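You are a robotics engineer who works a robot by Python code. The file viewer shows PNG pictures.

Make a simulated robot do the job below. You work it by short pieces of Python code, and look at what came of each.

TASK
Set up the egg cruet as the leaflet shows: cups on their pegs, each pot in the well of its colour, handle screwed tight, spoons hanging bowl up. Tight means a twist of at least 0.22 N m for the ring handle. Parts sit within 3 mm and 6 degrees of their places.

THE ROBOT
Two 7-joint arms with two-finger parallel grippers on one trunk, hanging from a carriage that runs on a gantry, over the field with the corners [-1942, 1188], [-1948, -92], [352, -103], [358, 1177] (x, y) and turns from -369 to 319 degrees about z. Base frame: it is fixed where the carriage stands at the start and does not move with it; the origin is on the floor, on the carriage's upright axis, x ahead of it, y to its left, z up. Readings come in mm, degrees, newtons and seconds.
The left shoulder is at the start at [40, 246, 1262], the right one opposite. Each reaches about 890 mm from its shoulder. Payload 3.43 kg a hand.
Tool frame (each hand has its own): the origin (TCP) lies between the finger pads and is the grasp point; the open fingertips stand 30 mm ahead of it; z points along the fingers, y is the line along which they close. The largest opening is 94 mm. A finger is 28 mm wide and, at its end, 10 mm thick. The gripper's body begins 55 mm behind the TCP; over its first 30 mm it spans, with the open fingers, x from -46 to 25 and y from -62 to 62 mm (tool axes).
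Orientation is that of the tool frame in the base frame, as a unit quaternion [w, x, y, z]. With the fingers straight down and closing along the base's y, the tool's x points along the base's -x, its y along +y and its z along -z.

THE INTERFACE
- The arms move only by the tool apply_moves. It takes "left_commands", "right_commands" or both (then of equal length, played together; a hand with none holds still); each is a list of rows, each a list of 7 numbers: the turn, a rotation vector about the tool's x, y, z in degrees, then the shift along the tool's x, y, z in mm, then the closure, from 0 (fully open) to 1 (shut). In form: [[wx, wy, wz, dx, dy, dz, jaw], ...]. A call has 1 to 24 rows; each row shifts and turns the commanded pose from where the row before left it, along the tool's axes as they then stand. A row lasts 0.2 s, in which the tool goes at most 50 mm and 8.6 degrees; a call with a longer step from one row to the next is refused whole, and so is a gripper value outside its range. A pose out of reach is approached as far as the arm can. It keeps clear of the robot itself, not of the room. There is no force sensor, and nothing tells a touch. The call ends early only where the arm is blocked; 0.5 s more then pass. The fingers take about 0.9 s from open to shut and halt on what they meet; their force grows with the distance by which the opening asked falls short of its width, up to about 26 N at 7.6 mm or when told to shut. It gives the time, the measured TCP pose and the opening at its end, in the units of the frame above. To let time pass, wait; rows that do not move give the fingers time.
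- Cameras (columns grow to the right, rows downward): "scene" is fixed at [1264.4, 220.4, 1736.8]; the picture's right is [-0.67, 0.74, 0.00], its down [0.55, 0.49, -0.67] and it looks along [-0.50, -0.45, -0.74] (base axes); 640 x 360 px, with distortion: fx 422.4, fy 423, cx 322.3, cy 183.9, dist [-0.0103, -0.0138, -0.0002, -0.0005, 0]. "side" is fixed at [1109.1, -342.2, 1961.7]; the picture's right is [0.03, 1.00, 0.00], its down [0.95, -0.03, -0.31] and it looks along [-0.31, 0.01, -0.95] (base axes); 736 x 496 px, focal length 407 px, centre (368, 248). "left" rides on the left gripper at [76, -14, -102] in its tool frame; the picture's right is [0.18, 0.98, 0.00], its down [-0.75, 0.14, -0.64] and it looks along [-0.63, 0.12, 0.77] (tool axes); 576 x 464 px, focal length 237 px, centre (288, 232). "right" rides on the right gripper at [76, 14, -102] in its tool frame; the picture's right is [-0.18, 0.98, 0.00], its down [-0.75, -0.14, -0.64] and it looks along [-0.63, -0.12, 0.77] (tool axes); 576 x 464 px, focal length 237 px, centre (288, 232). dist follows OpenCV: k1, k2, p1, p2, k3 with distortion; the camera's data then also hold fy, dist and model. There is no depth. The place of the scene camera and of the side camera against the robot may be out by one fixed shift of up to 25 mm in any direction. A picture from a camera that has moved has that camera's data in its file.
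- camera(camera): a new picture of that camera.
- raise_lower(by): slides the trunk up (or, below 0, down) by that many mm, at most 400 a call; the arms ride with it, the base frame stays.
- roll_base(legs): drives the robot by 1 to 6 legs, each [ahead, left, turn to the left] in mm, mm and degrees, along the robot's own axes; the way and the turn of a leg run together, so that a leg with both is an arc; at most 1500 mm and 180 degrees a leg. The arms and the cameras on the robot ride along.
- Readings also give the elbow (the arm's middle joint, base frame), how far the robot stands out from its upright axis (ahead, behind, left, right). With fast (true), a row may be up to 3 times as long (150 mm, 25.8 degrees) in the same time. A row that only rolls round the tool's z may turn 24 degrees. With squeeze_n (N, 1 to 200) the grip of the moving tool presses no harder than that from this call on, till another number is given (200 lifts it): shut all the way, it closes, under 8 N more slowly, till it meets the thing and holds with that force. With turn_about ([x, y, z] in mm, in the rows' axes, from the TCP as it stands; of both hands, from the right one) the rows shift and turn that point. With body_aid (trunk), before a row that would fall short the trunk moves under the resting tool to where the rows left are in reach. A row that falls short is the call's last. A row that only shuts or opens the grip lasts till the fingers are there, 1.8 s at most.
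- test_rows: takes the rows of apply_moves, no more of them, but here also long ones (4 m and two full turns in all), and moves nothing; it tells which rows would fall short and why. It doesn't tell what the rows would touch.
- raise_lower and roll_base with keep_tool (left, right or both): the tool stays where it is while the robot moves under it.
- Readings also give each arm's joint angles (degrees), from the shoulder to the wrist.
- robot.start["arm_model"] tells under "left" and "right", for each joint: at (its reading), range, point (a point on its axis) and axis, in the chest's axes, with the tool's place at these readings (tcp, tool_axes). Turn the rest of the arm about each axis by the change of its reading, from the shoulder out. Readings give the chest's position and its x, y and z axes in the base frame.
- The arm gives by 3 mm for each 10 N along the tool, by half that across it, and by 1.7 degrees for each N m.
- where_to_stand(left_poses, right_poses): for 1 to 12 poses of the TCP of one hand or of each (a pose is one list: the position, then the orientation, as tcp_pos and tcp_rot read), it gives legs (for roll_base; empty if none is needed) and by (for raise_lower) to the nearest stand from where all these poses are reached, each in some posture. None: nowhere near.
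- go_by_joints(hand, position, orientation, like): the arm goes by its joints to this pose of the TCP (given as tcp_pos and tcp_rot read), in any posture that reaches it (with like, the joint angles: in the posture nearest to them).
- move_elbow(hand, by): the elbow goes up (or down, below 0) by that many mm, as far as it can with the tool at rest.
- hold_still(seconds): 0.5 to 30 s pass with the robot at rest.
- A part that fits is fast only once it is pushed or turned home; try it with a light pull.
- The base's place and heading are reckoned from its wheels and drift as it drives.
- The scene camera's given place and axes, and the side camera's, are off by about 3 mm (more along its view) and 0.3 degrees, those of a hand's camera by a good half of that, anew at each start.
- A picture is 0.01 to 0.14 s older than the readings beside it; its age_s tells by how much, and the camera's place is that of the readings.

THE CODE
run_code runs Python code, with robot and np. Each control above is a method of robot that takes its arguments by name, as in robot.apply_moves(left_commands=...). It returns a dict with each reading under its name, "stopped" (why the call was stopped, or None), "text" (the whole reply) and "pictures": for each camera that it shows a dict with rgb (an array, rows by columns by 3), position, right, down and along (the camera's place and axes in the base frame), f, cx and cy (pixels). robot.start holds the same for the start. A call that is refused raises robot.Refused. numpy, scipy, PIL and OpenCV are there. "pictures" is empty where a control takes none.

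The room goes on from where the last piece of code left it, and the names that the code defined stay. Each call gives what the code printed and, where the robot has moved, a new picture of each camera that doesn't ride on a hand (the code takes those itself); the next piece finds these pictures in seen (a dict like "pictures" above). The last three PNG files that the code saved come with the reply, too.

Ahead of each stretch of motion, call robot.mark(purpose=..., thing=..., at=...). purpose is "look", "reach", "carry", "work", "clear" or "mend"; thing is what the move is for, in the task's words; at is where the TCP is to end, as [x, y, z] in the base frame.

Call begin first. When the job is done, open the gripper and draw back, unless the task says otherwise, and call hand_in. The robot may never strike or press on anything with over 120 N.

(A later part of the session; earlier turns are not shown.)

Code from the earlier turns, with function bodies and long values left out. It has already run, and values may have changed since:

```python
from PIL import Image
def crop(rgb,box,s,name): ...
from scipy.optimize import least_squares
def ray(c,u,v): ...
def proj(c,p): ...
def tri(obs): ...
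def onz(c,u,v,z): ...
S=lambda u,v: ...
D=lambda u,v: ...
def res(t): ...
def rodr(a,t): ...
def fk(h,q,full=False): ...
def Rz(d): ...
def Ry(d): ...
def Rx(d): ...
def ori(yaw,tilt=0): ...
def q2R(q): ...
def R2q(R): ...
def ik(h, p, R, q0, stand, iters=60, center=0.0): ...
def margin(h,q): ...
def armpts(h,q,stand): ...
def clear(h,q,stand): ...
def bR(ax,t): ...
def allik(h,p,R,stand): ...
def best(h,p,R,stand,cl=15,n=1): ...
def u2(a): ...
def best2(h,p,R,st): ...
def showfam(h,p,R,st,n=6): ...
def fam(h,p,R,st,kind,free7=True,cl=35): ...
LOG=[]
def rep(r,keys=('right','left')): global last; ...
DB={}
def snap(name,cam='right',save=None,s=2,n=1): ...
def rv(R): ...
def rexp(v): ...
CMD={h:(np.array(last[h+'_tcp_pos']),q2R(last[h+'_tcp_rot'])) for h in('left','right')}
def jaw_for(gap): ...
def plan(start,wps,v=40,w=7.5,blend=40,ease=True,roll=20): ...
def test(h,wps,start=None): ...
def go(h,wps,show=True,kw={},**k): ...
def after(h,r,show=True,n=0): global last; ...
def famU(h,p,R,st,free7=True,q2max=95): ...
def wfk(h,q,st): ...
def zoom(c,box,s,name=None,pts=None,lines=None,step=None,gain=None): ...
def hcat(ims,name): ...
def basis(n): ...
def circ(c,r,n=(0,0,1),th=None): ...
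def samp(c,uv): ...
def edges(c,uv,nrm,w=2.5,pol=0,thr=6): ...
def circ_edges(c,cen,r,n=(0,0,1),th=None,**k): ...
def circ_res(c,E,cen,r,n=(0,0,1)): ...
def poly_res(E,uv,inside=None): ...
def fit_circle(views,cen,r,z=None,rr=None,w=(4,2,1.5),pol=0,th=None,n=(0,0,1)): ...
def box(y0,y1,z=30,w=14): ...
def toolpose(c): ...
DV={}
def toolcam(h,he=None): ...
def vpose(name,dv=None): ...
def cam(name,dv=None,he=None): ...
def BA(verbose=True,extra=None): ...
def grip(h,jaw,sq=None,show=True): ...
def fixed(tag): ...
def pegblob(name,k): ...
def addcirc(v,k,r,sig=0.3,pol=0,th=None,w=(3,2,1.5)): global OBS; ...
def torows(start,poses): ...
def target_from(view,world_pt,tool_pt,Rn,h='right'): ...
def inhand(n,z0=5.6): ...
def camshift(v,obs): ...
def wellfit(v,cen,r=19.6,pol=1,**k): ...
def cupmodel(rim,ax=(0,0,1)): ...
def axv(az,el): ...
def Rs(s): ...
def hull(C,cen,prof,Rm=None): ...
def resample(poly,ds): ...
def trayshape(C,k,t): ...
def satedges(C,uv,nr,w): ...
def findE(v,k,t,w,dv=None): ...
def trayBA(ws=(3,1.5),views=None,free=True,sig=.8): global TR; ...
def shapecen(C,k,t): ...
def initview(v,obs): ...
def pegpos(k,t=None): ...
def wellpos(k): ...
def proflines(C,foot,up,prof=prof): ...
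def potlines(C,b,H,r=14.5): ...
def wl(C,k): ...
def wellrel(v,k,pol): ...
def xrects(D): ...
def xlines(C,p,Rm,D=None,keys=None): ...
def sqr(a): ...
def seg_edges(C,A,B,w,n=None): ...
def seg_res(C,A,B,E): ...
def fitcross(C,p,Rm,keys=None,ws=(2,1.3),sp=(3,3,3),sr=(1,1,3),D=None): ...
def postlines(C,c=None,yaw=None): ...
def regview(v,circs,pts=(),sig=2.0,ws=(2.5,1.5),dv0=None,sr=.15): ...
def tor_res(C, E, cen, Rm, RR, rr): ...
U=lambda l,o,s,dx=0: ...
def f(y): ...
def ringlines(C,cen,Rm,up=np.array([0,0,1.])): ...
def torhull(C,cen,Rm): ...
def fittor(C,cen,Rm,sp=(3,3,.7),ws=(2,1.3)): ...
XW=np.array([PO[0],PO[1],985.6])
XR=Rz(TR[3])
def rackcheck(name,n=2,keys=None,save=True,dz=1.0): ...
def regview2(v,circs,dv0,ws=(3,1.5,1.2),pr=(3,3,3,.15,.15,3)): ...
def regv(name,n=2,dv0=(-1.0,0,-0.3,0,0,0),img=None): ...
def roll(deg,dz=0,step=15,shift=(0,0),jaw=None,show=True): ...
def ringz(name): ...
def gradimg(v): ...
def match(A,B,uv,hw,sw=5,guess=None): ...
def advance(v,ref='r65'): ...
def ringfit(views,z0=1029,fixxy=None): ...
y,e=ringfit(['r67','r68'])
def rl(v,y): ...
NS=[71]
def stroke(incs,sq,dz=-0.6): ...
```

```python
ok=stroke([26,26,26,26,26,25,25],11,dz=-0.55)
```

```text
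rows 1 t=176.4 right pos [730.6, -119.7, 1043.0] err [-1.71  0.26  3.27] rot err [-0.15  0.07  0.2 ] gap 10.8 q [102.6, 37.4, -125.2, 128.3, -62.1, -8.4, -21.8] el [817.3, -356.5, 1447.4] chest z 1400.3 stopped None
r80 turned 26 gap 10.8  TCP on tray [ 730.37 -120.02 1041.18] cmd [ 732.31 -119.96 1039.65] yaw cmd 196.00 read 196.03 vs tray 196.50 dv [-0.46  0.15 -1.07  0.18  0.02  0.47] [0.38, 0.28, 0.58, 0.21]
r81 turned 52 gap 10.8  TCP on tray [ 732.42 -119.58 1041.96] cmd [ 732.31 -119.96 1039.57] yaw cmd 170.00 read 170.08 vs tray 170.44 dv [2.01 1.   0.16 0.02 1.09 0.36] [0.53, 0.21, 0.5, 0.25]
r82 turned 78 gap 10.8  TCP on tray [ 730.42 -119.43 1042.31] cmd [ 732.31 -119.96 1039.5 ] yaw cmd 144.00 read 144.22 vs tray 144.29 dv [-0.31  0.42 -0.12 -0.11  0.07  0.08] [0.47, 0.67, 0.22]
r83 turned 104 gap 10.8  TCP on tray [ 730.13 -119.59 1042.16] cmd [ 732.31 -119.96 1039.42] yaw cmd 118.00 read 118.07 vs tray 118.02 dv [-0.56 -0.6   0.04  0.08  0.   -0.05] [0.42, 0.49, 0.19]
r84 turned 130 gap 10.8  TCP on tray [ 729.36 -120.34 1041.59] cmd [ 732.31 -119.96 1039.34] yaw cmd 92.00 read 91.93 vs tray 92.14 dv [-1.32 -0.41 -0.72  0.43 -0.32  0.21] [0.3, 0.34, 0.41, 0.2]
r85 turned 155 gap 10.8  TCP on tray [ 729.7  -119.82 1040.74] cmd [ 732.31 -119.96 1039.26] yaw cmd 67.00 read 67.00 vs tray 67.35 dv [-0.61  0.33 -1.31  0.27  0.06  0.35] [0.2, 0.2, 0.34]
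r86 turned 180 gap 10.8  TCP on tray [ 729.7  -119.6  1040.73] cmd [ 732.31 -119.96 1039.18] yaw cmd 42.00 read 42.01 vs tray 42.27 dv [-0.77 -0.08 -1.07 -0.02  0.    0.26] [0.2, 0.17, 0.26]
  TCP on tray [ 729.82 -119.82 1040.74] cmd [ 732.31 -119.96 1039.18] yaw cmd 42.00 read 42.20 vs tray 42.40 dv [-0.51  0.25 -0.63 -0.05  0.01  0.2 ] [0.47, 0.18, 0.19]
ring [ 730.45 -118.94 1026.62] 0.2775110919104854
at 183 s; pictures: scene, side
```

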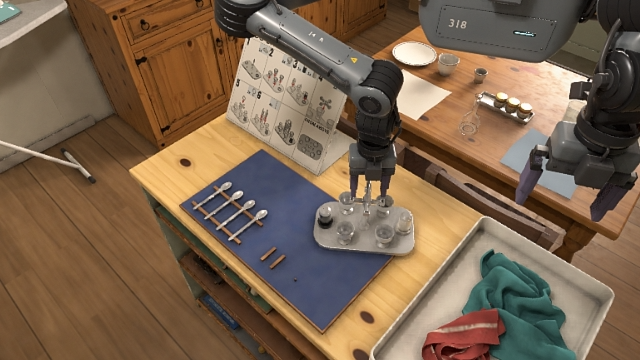

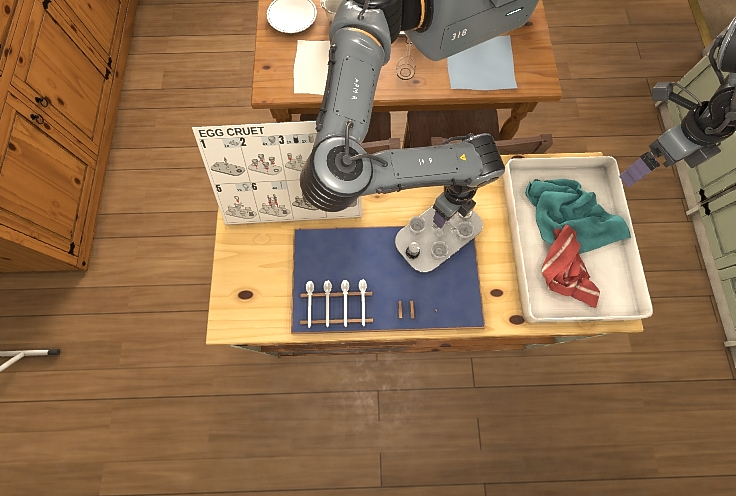

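```python
robot.mark(purpose="work",thing="ring handle",at=[732,-120,1038.6])
ok=stroke([45,45,30,30,30],11,dz=-0.55)
print(ok, CMD['right'][0], last['right_joint angles'])
zoom('r%d'%(NS[0]-1),(120,0,460,280),3,'a.png')
```

```text
rows 1 t=187.9 right pos [731.5, -119.6, 1042.1] err [-0.81  0.36  2.92] rot err [-0.15  0.07 -0.16] gap 11.0 q [101.8, 37.4, -125.0, 127.9, -62.1, -8.8, -21.9] el [819.4, -353.5, 1442.8] chest z 1404.0 stopped None
r88 turned 45 gap 10.9  TCP on tray [ 730.96 -120.04 1041.13] cmd [ 732.31 -119.96 1039.05] yaw cmd 177.00 read 176.99 vs tray 177.70 dv [-0.41  0.61 -0.73  0.06  0.01  0.71] [0.42, 0.39, 0.68, 0.15]
r89 turned 90 gap 10.9  TCP on tray [ 730.39 -119.67 1042.01] cmd [ 732.31 -119.96 1038.91] yaw cmd 132.00 read 131.75 vs tray 131.70 dv [-0.68  0.95  0.55 -0.02 -0.01 -0.06] [0.38, 0.55, 0.19]
r90 turned 120 gap 10.9  TCP on tray [ 728.63 -120.2  1041.51] cmd [ 732.31 -119.96 1038.82] yaw cmd 102.00 read 101.76 vs tray 101.73 dv [-2.79  0.33  0.34  0.17 -0.71 -0.03] [0.46, 0.32, 0.48, 0.24]
r91 turned 150 gap 10.9  TCP on tray [ 729.28 -120.25 1041.59] cmd [ 732.31 -119.96 1038.73] yaw cmd 72.00 read 72.02 vs tray 72.08 dv [-1.03 -0.18 -0.49  0.08 -0.2   0.06] [0.15, 0.21, 0.42, 0.29]
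r92 turned 180 gap 11.0  TCP on tray [ 729.34 -119.95 1040.87] cmd [ 732.31 -119.96 1038.63] yaw cmd 42.00 read 42.15 vs tray 42.25 dv [-1.22 -0.19 -0.71 -0.02 -0.01  0.1 ] [0.12, 0.19, 0.3]
  TCP on tray [ 729.4  -120.01 1040.85] cmd [ 732.31 -119.96 1038.63] yaw cmd 42.00 read 42.11 vs tray 42.09 dv [-1.3  -0.08 -0.76 -0.03  0.02 -0.02] [0.13, 0.2, 0.19]
ring [ 730.45 -119.26 1026.56] 0.3437246649312438
True [ 732.31 -119.96 1038.63] [92.4, 41.7, -113.5, 127.3, -71.1, -11.8, 156.0]
at 194 s; pictures: scene, side, a.png
```

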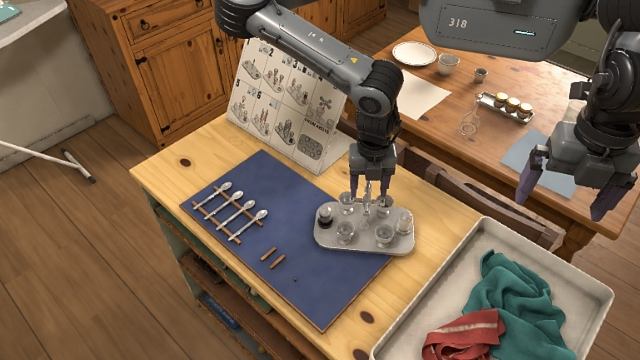

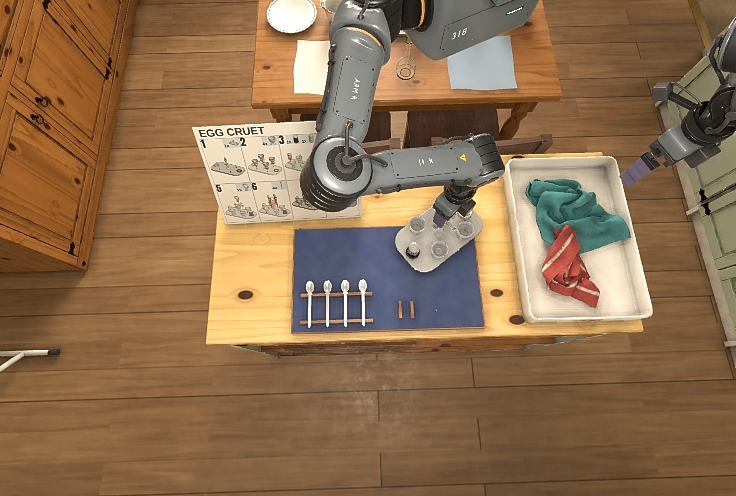

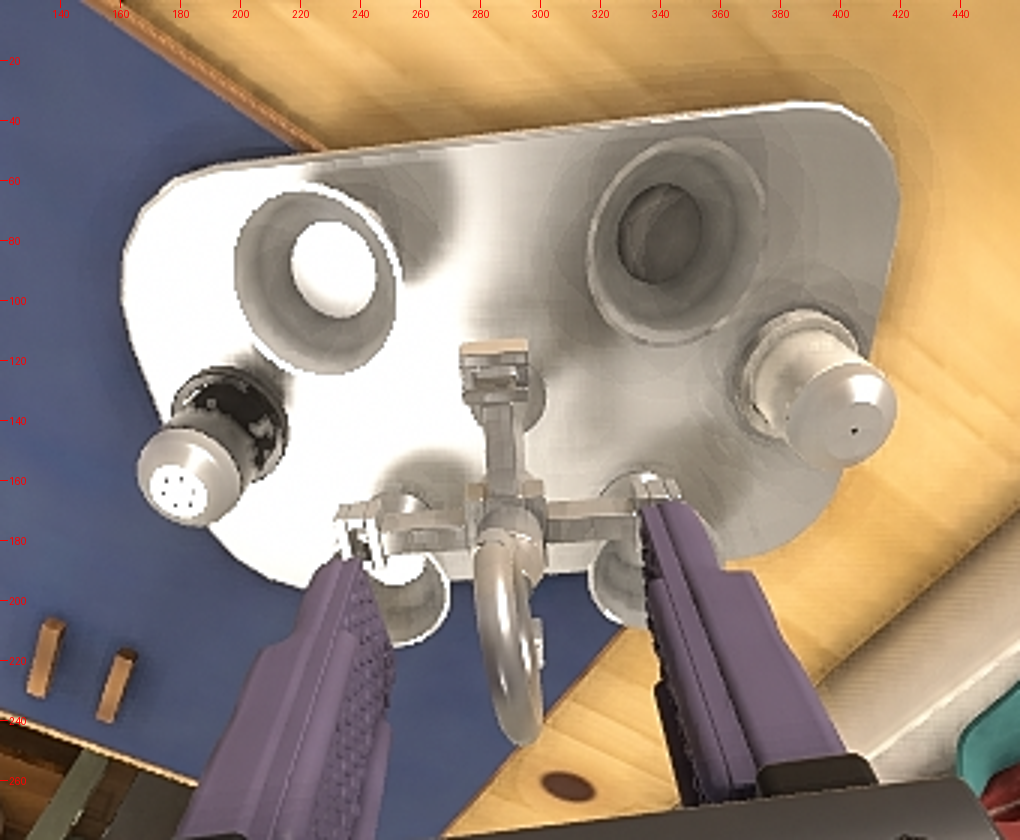

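```python
for k in DB:
    if k[0]=='r' and k[1:].isdigit() and int(k[1:])>=60:
        c=DB[k]
        yw=np.degrees(np.arctan2(-c['tR'][1,0],-c['tR'][0,0]))%360
        s='%s gap %.1f yaw %.1f tp %s'%(k,c['gap'],yw,c['tp'])
        if c['gap']>40 and k in DV:
            try:
                y,e=ringfit([k],fixxy=np.array([730.47,-119.4]),z0=1028); s+=' ring %s %.2f vp %s'%(y,e,vpose(k)[0])
            except Exception as ex: s+=str(ex)
        print(s)
```

```text
r60 gap 10.4 yaw 351.9 tp [ 731.5 -119.9 1044.3]
r61 gap 10.4 yaw 351.9 tp [ 731.6 -119.9 1044.3]
r62 gap 10.4 yaw 262.5 tp [ 731.  -120.4 1044. ]
r63 gap 10.4 yaw 127.4 tp [ 730.6 -121.2 1044.1]
r64 gap 10.4 yaw 42.3 tp [ 731.7 -120.  1044.2]
r65 gap 56.7 yaw 42.3 tp [ 731.  -122.4 1044.2] ring [ 730.46 -119.37 1029.73] 0.26 vp [ 730.11 -120.96 1043.05]
r66 gap 10.4 yaw 41.8 tp [ 730.4 -120.5 1042.3]
r67 gap 56.2 yaw 41.8 tp [ 730.9 -120.1 1042.2] ring [ 730.45 -119.29 1029.45] 0.28 vp [ 729.9  -120.2  1041.88]
r68 gap 56.2 yaw 222.2 tp [ 731.9 -120.4 1042.7] ring [ 730.49 -119.52 1028.13] 0.53 vp [ 731.34 -119.97 1042.9 ]
r69 gap 10.4 yaw 131.8 tp [ 731.5 -120.6 1042.4]
r70 gap 56.4 yaw 42.1 tp [ 730.9 -119.6 1042.4] ring [ 730.46 -119.37 1028.62] 0.28 vp [ 729.35 -120.05 1041.49]
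r71 gap 10.8 yaw 162.2 tp [ 731.1 -119.8 1041.9]
r72 gap 10.8 yaw 102.1 tp [ 731.1 -119.9 1041.7]
r73 gap 10.8 yaw 41.8 tp [ 731.  -119.9 1041.6]
r74 gap 56.3 yaw 42.2 tp [ 731.8 -121.  1041.3] ring [ 730.47 -119.39 1028.08] 0.26 vp [ 730.19 -120.42 1040.85]
r75 gap 10.9 yaw 177.0 tp [ 731.1 -120.9 1041.5]
r76 gap 10.9 yaw 131.7 tp [ 731.1 -121.  1041.4]
r77 gap 10.9 yaw 86.9 tp [ 731.  -121.1 1041.3]
r78 gap 10.9 yaw 42.2 tp [ 730.9 -121.1 1041.2]
r79 gap 55.6 yaw 42.1 tp [ 731.6 -121.2 1041.6] ring [ 730.47 -119.39 1027.51] 0.29 vp [ 730.07 -120.12 1041.16]
r80 gap 10.8 yaw 196.1 tp [ 730.5 -119.6 1043. ]
r81 gap 10.8 yaw 170.1 tp [ 730.5 -119.4 1042.9]
r82 gap 10.8 yaw 144.3 tp [ 730.6 -119.3 1042.8]
r83 gap 10.8 yaw 118.2 tp [ 730.7 -119.3 1042.7]
r84 gap 10.8 yaw 91.9 tp [ 730.8 -119.2 1042.7]
r85 gap 10.8 yaw 67.0 tp [ 730.9 -119.3 1042.6]
r86 gap 10.8 yaw 42.1 tp [ 731.  -119.3 1042.5]
r87 gap 56.5 yaw 42.2 tp [ 730.3 -120.4 1041.6] ring [ 730.45 -118.94 1026.62] 0.28 vp [ 729.82 -119.82 1040.74]
r88 gap 10.9 yaw 177.0 tp [ 731.6 -119.8 1042. ]
r89 gap 10.9 yaw 131.7 tp [ 731.5 -119.9 1041.8]
r90 gap 10.9 yaw 101.8 tp [ 731.4 -120.  1041.8]
r91 gap 10.9 yaw 72.0 tp [ 731.3 -120.  1041.7]
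r92 gap 11.0 yaw 42.2 tp [ 731.2 -119.9 1041.6]
r93 gap 56.2 yaw 42.2 tp [ 731.3 -120.1 1041.6] ring [ 730.45 -119.26 1026.56] 0.34 vp [ 729.4  -120.01 1040.85]
at 194 s; pictures: none, as the robot has not moved
```

```python
robot.mark(purpose="work",thing="ring handle",at=[732,-120,1038.1])
ok=stroke([36,36,36,36,36],11,dz=-0.55)
print(ok, CMD['right'][0], last['right_joint angles'])
n='r%d'%(NS[0]-1)
hcat([zoom(k,(255,140,325,260),6) for k in ('r65','r79',n)],'a.png')
```

```text
rows 1 t=198.9 right pos [731.3, -121.2, 1042.5] err [-1.01 -1.24  3.87] rot err [ 0.    0.   -0.06] gap 11.1 q [102.0, 37.6, -124.7, 128.0, -62.4, -8.6, -21.8] el [819.7, -352.8, 1443.1] chest z 1402.1 stopped None
r94 turned 36 gap 11.0  TCP on tray [ 731.2  -119.2  1041.94] cmd [ 732.31 -119.96 1038.52] yaw cmd 186.00 read 186.20 vs tray 186.15 dv [-0.23  1.26 -0.05  0.05  0.03 -0.05] [0.39, 0.36, 0.57, 0.3]
r95 turned 72 gap 11.2  TCP on tray [ 732.36 -119.28 1042.63] cmd [ 732.31 -119.96 1038.41] yaw cmd 150.00 read 150.30 vs tray 150.04 dv [ 1.5   2.06  0.21 -0.13  0.72 -0.25] [0.3, 0.61, 0.18]
r96 turned 108 gap 19.3  TCP on tray [ 731.33 -121.51 1042.49] cmd [ 732.31 -119.96 1038.3 ] yaw cmd 114.00 read 114.23 vs tray 113.95 dv [-0.9   0.15  0.26  0.15  0.   -0.28] [0.34, 0.35, 0.18]
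SEAT?
False [ 732.31 -119.96 1038.3 ] [95.8, 40.5, -117.5, 127.7, -68.4, -10.9, 84.7]
at 203 s; pictures: scene, side, a.png
```

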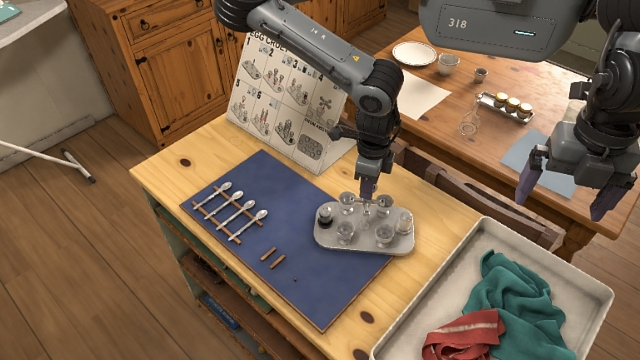

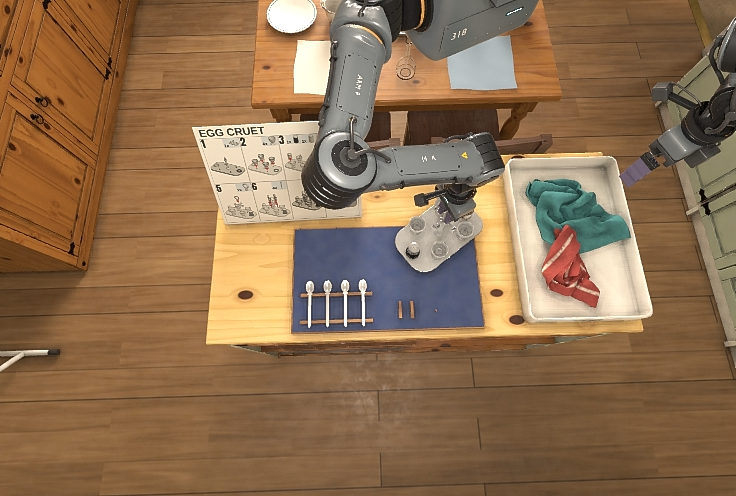

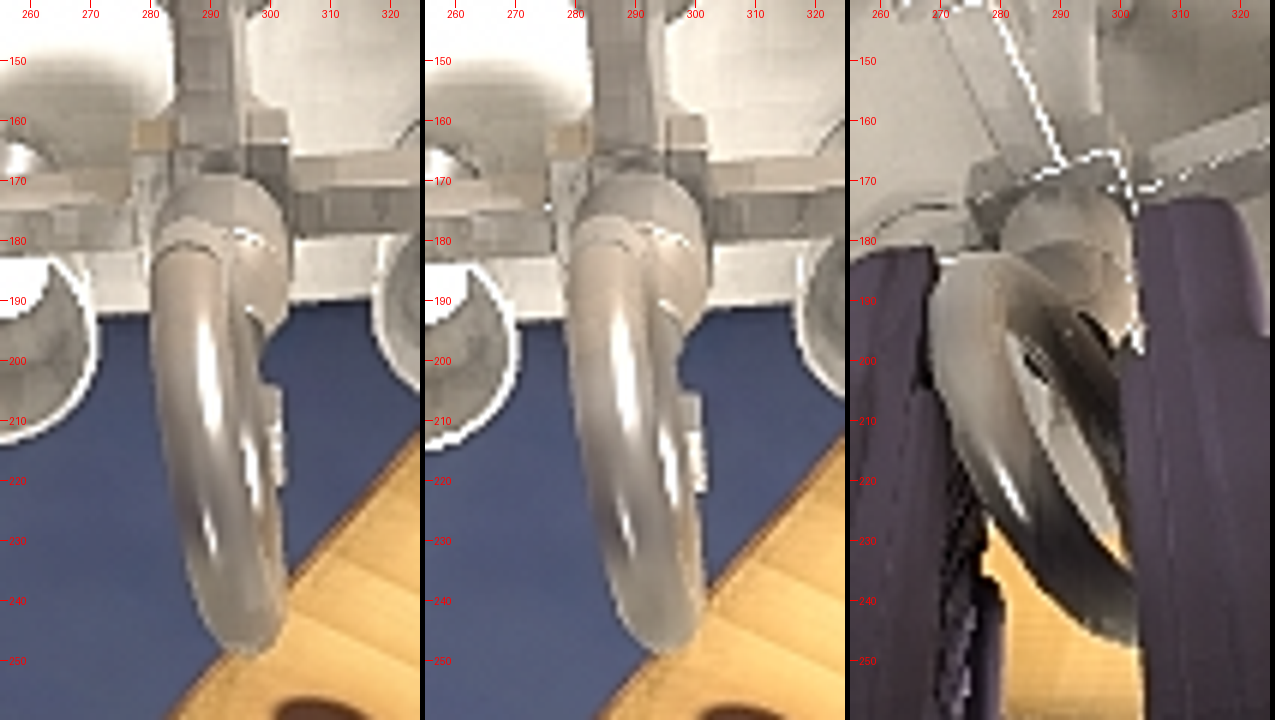

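```python
robot.mark(purpose="work",thing="ring handle",at=[732,-120,1038.3])
r=grip('right',1.0,20)
regv('r97',n=2);NS[0]=98
hcat([zoom(k,(245,140,335,260),6) for k in ('r96','r97')],'a.png')
for l in LOG[-8:]: print(l['time'],l['right_finger_gap'],l['right_joint angles'],np.degrees(rv(q2R(l['right_tcp_rot'])@l['cmd'][1].T)))
```

```text
rows 1 t=203.3 right pos [731.3, -122.6, 1042.0] err [-1.01 -2.64  3.7 ] rot err [-0.22 -0.13  0.75] gap 18.7 q [95.8, 40.3, -117.4, 127.6, -68.5, -10.5, 84.4] el [818.1, -369.3, 1417.6] chest z 1404.0 stopped None
  TCP on tray [ 730.8  -121.6  1042.23] cmd [ 732.31 -119.96 1038.3 ] yaw cmd 114.00 read 114.70 vs tray 114.45 dv [-0.18  0.84  0.22  0.02 -0.08 -0.26] [0.31, 0.5, 0.18]
192.6 11.0 [92.4, 41.7, -113.5, 127.3, -71.0, -11.7, 155.9] [ 0.26 -0.02  0.2 ]
193.5 56.2 [92.4, 41.7, -113.5, 127.3, -71.1, -11.8, 156.0] [ 0.19 -0.17  0.2 ]
195.7 56.2 [102.1, 37.5, -124.8, 128.1, -62.4, -8.6, -22.1] [-0.11 -0.04  0.45]
198.9 11.1 [102.0, 37.6, -124.7, 128.0, -62.4, -8.6, -21.8] [ 0.    0.   -0.06]
200.1 11.0 [100.0, 38.6, -122.2, 127.9, -64.5, -9.1, 13.6] [0.  0.  0.3]
201.2 11.2 [97.9, 39.6, -119.8, 127.8, -66.4, -9.9, 49.0] [0.   0.   0.34]
202.5 19.3 [95.8, 40.5, -117.5, 127.7, -68.4, -10.9, 84.7] [-0.09 -0.35  0.24]
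203.3 18.7 [95.8, 40.3, -117.4, 127.6, -68.5, -10.5, 84.4] [-0.22 -0.13  0.75]
at 203 s; pictures: scene, side, a.png
```

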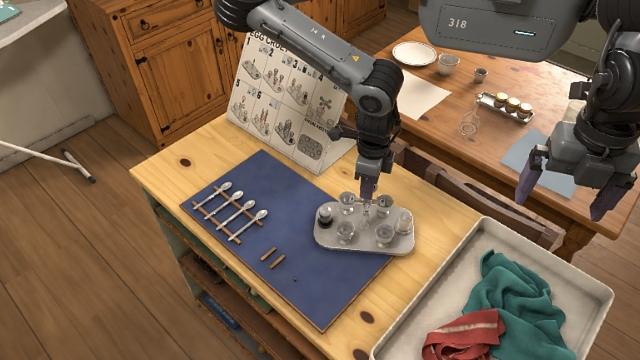

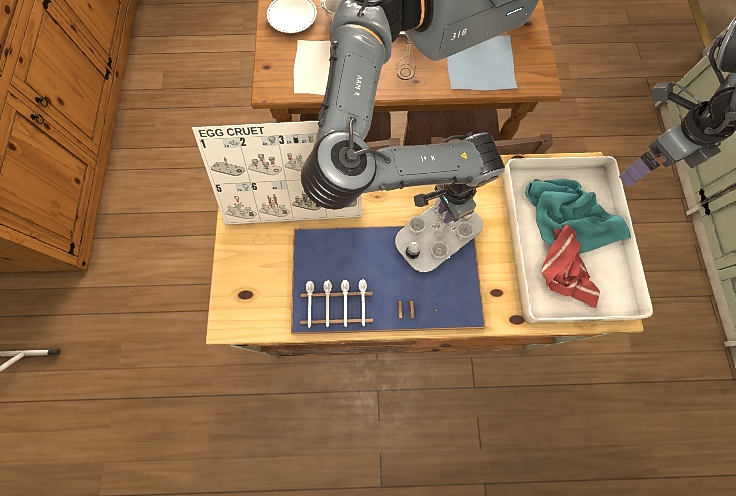

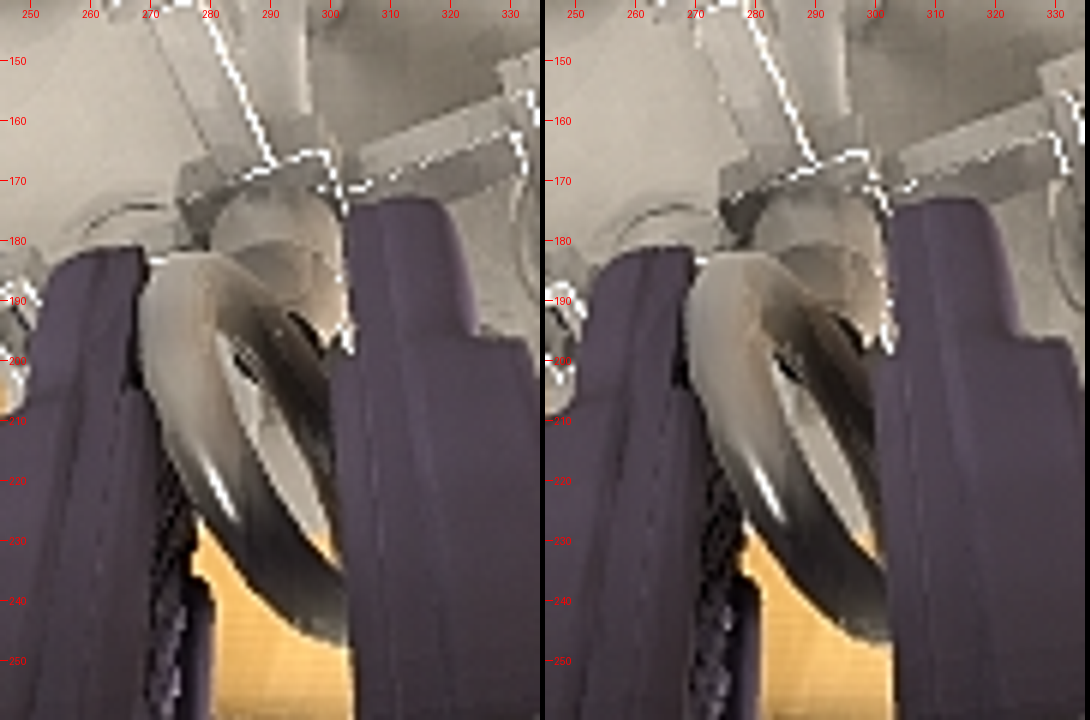

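```python
robot.mark(purpose="work",thing="ring handle",at=[732,-120,1038.3])
r=roll(4,step=2)
regv('r98',n=2);NS[0]=99
hcat([zoom(k,(245,140,335,260),6) for k in ('r97','r98')],'a.png')
```

```text
rows 2 t=203.9 right pos [731.4, -122.9, 1042.0] err [-0.91 -2.94  3.7 ] rot err [-0.1  -0.35  0.94] gap 20.0 q [95.6, 40.6, -117.1, 127.8, -68.7, -10.9, 88.0] el [817.5, -368.0, 1416.7] chest z 1404.0 stopped None
  TCP on tray [ 731.56 -122.14 1042.52] cmd [ 732.31 -119.96 1038.3 ] yaw cmd 110.00 read 110.94 vs tray 111.47 dv [ 0.05  1.15  0.36  0.2  -0.02  0.53] [0.44, 0.25, 0.19]
at 204 s; pictures: scene, side, a.png
```

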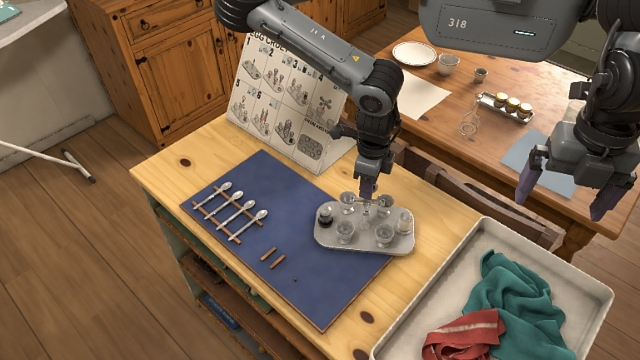

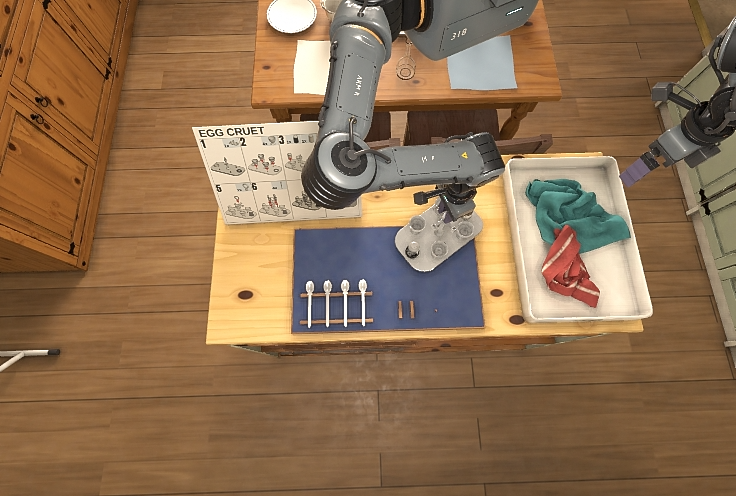

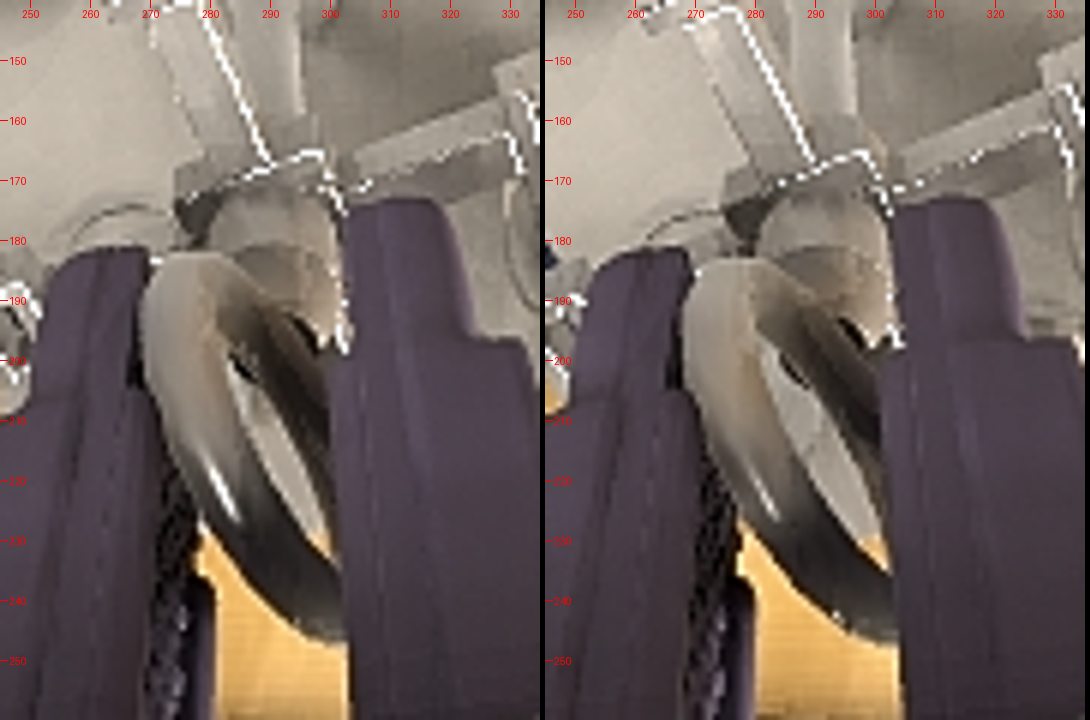

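```python
robot.mark(purpose="clear",thing="ring handle",at=[732,-120,1038.3])
r=grip('right',jaw_for(50),200)
regv('r99',n=3,img='a.png');NS[0]=100
SP=np.array([[x,y,882] for x in (855,990) for y in (-500,-325)])
ims=[]
for k in DB:
    if DB[k].get('cam')!='right': continue
    try: C=cam(k)
    except Exception as e: print(k,e);continue
    uv=proj(C,SP)
    d=(SP-C['position'])@C['along']
    if (d>0).all() and (uv[:,0]>0).all() and (uv[:,0]<576).all() and (uv[:,1]>0).all() and (uv[:,1]<464).all():
        print(k,C['position'],'dist %.0f'%d.mean(),uv.min(0),uv.max(0))
```

```text
rows 1 t=204.6 right pos [731.8, -121.1, 1041.4] err [-0.51 -1.14  3.1 ] rot err [ 0.25 -0.04  0.04] gap 50.1 q [95.4, 40.7, -116.9, 127.7, -68.5, -10.7, 88.7] el [817.5, -368.0, 1416.7] chest z 1404.0 stopped None
  TCP on tray [ 730.55 -119.81 1042.32] cmd [ 732.31 -119.96 1038.3 ] yaw cmd 110.00 read 110.01 vs tray 110.57 dv [-0.59  1.32  0.7   0.1  -0.32  0.55] [0.44, 0.46, 0.43, 0.21]
r0 [ 786.85 -245.91 1422.42] dist 474 [139.43  38.5 ] [238.66 138.71]
rs [ 337.8  -319.47 1280.99] dist 685 [258.84 283.17] [326.57 316.62]
r16 [ 794.63   22.14 1068.34] dist 381 [404.94 295.64] [511.7  361.72]
r17 [ 764.51   20.1  1038.09] dist 349 [432.18 311.9 ] [560.42 377.62]
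r53 [ 964.64  -68.12 1079.32] dist 373 [246.4  280.51] [349.7  349.03]
r54 [ 965.29  -68.   1025.48] dist 332 [238.98 318.24] [354.85 381.42]
r55 [ 965.3   -68.03 1025.48] dist 332 [238.98 318.23] [354.87 381.41]
r56 [ 965.78  -67.84 1045.86] dist 348 [241.11 302.82] [351.8  368.32]
r57 [ 654.63 -119.84 1161.65] dist 437 [118.35 242.81] [243.01 307.8 ]
r58 [ 654.38  -95.84 1154.4 ] dist 437 [105.48 249.87] [231.55 313.36]
r59 [ 654.77  -96.3  1147.98] dist 431 [103.27 252.56] [231.04 316.11]
r60 [ 654.54  -95.29 1144.63] dist 429 [101.8  254.25] [230.35 317.67]
r61 [ 654.6   -95.47 1144.7 ] dist 429 [101.54 254.35] [230.2  317.84]
r62 [ 753.4   -44.32 1144.84] dist 393 [410.   218.08] [513.43 304.77]
at 205 s; pictures: scene, side, a.png
```

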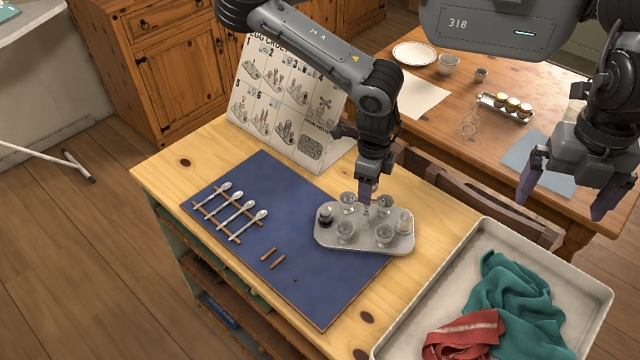

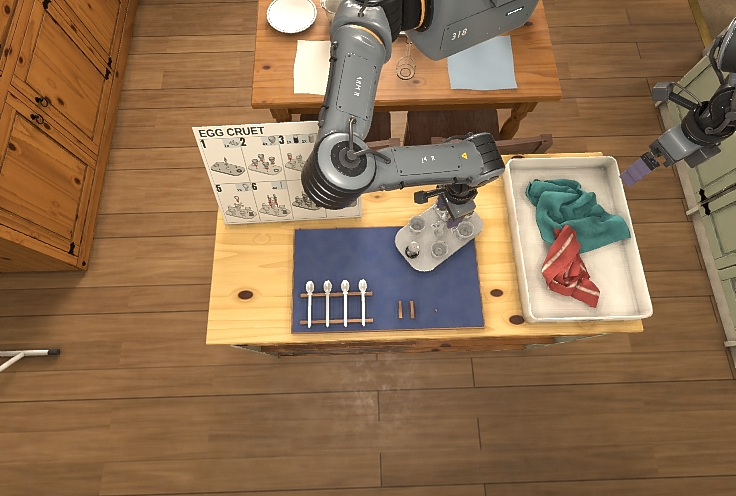

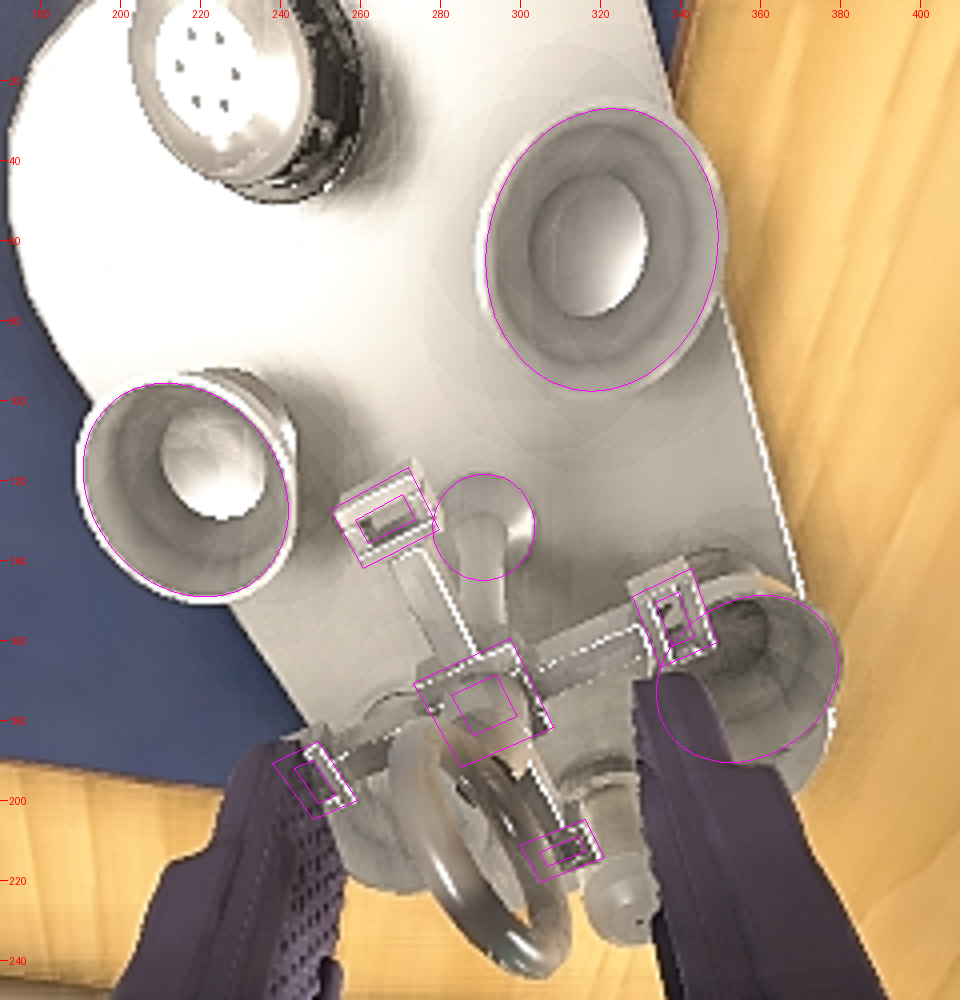

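```python
SPc=np.array([[920,y,882] for y in (-484.5,-437,-389,-341)])
for k in DB:
    if DB[k].get('cam')!='right': continue
    C=cam(k);uv=proj(C,SPc);d=np.linalg.norm(SPc-C['position'],axis=1);dd=(SPc-C['position'])@C['along']
    ok=(dd>0)&(uv[:,0]>0)&(uv[:,0]<576)&(uv[:,1]>0)&(uv[:,1]<464)
    if ok.any() and d[ok].min()<330: print(k,C['position'],d.round(),ok,uv[ok].round().tolist())
ims=[Image.fromarray(DB[k]['rgb']) for k in ('r1','r2','r5')]
hcat(ims,'a.png')
ims=[Image.fromarray(DB[k]['rgb']) for k in ('r13','r18','r26')]
hcat(ims,'b.png')
```

```text
r18 [ 970.9  -609.06 1070.71] [232. 260. 294. 332.] [ True False False False] [[211.0, 12.0]]
r19 [ 972.08 -580.81 1021.03] [177. 207. 243. 282.] [ True False False False] [[182.0, 9.0]]
r20 [ 972.25 -580.88 1021.22] [177. 207. 243. 282.] [ True False False False] [[181.0, 8.0]]
r21 [ 968.92 -581.53 1041.56] [193. 221. 255. 293.] [ True False False False] [[203.0, 30.0]]
r31 [1067.88 -165.28 1086.17] [407. 371. 337. 307.] [False False  True  True] [[551.0, 179.0], [496.0, 187.0]]
r32 [1071.2  -164.57 1024.15] [381. 342. 306. 272.] [False False False  True] [[549.0, 230.0]]
r33 [1071.19 -164.88 1024.37] [381. 342. 306. 272.] [False False False  True] [[548.0, 230.0]]
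r34 [1070.86 -165.39 1044.07] [388. 350. 315. 283.] [False False False  True] [[528.0, 215.0]]
r54 [ 965.29  -68.   1025.48] [443. 399. 355. 312.] [ True  True  True  True] [[310.0, 375.0], [306.0, 363.0], [301.0, 349.0], [294.0, 331.0]]
r55 [ 965.3   -68.03 1025.48] [443. 398. 354. 312.] [ True  True  True  True] [[310.0, 375.0], [306.0, 363.0], [301.0, 349.0], [294.0, 331.0]]
r56 [ 965.78  -67.84 1045.86] [450. 406. 363. 322.] [ True  True  True  True] [[309.0, 362.0], [305.0, 349.0], [300.0, 334.0], [294.0, 316.0]]
at 205 s; pictures: a.png, b.png
```

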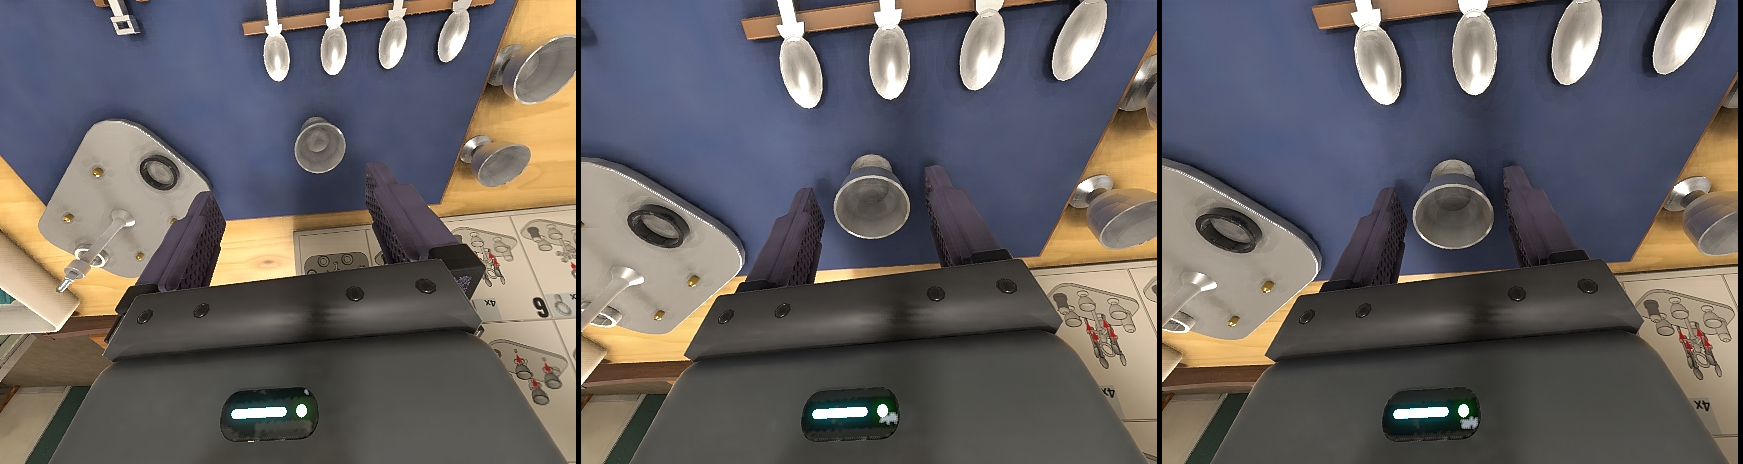

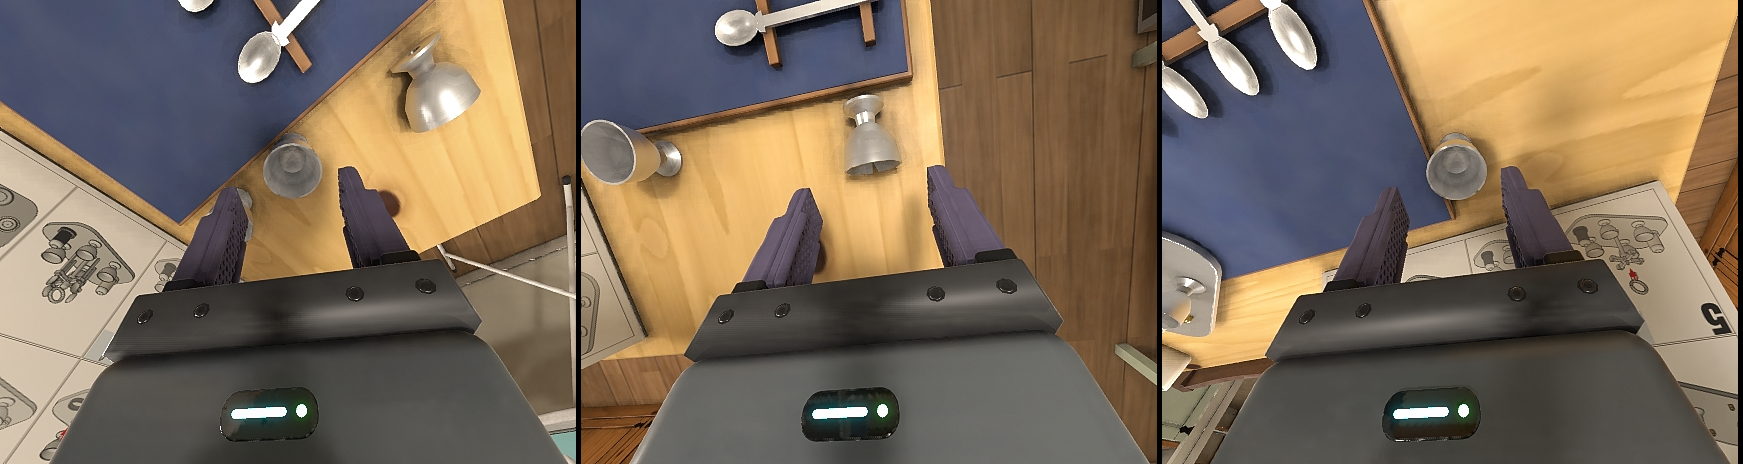

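```python
hcat([zoom('r2',(270,0,350,110),8),zoom('r13',(225,0,335,95),8)],'a.png')
hcat([zoom('r19',(60,0,330,90),5)],'b.png')
hcat([zoom('r31',(440,110,576,260),5),zoom('r55',(230,300,370,400),6)],'c.png')
```

```text
at 205 s; pictures: a.png, b.png, c.png
```

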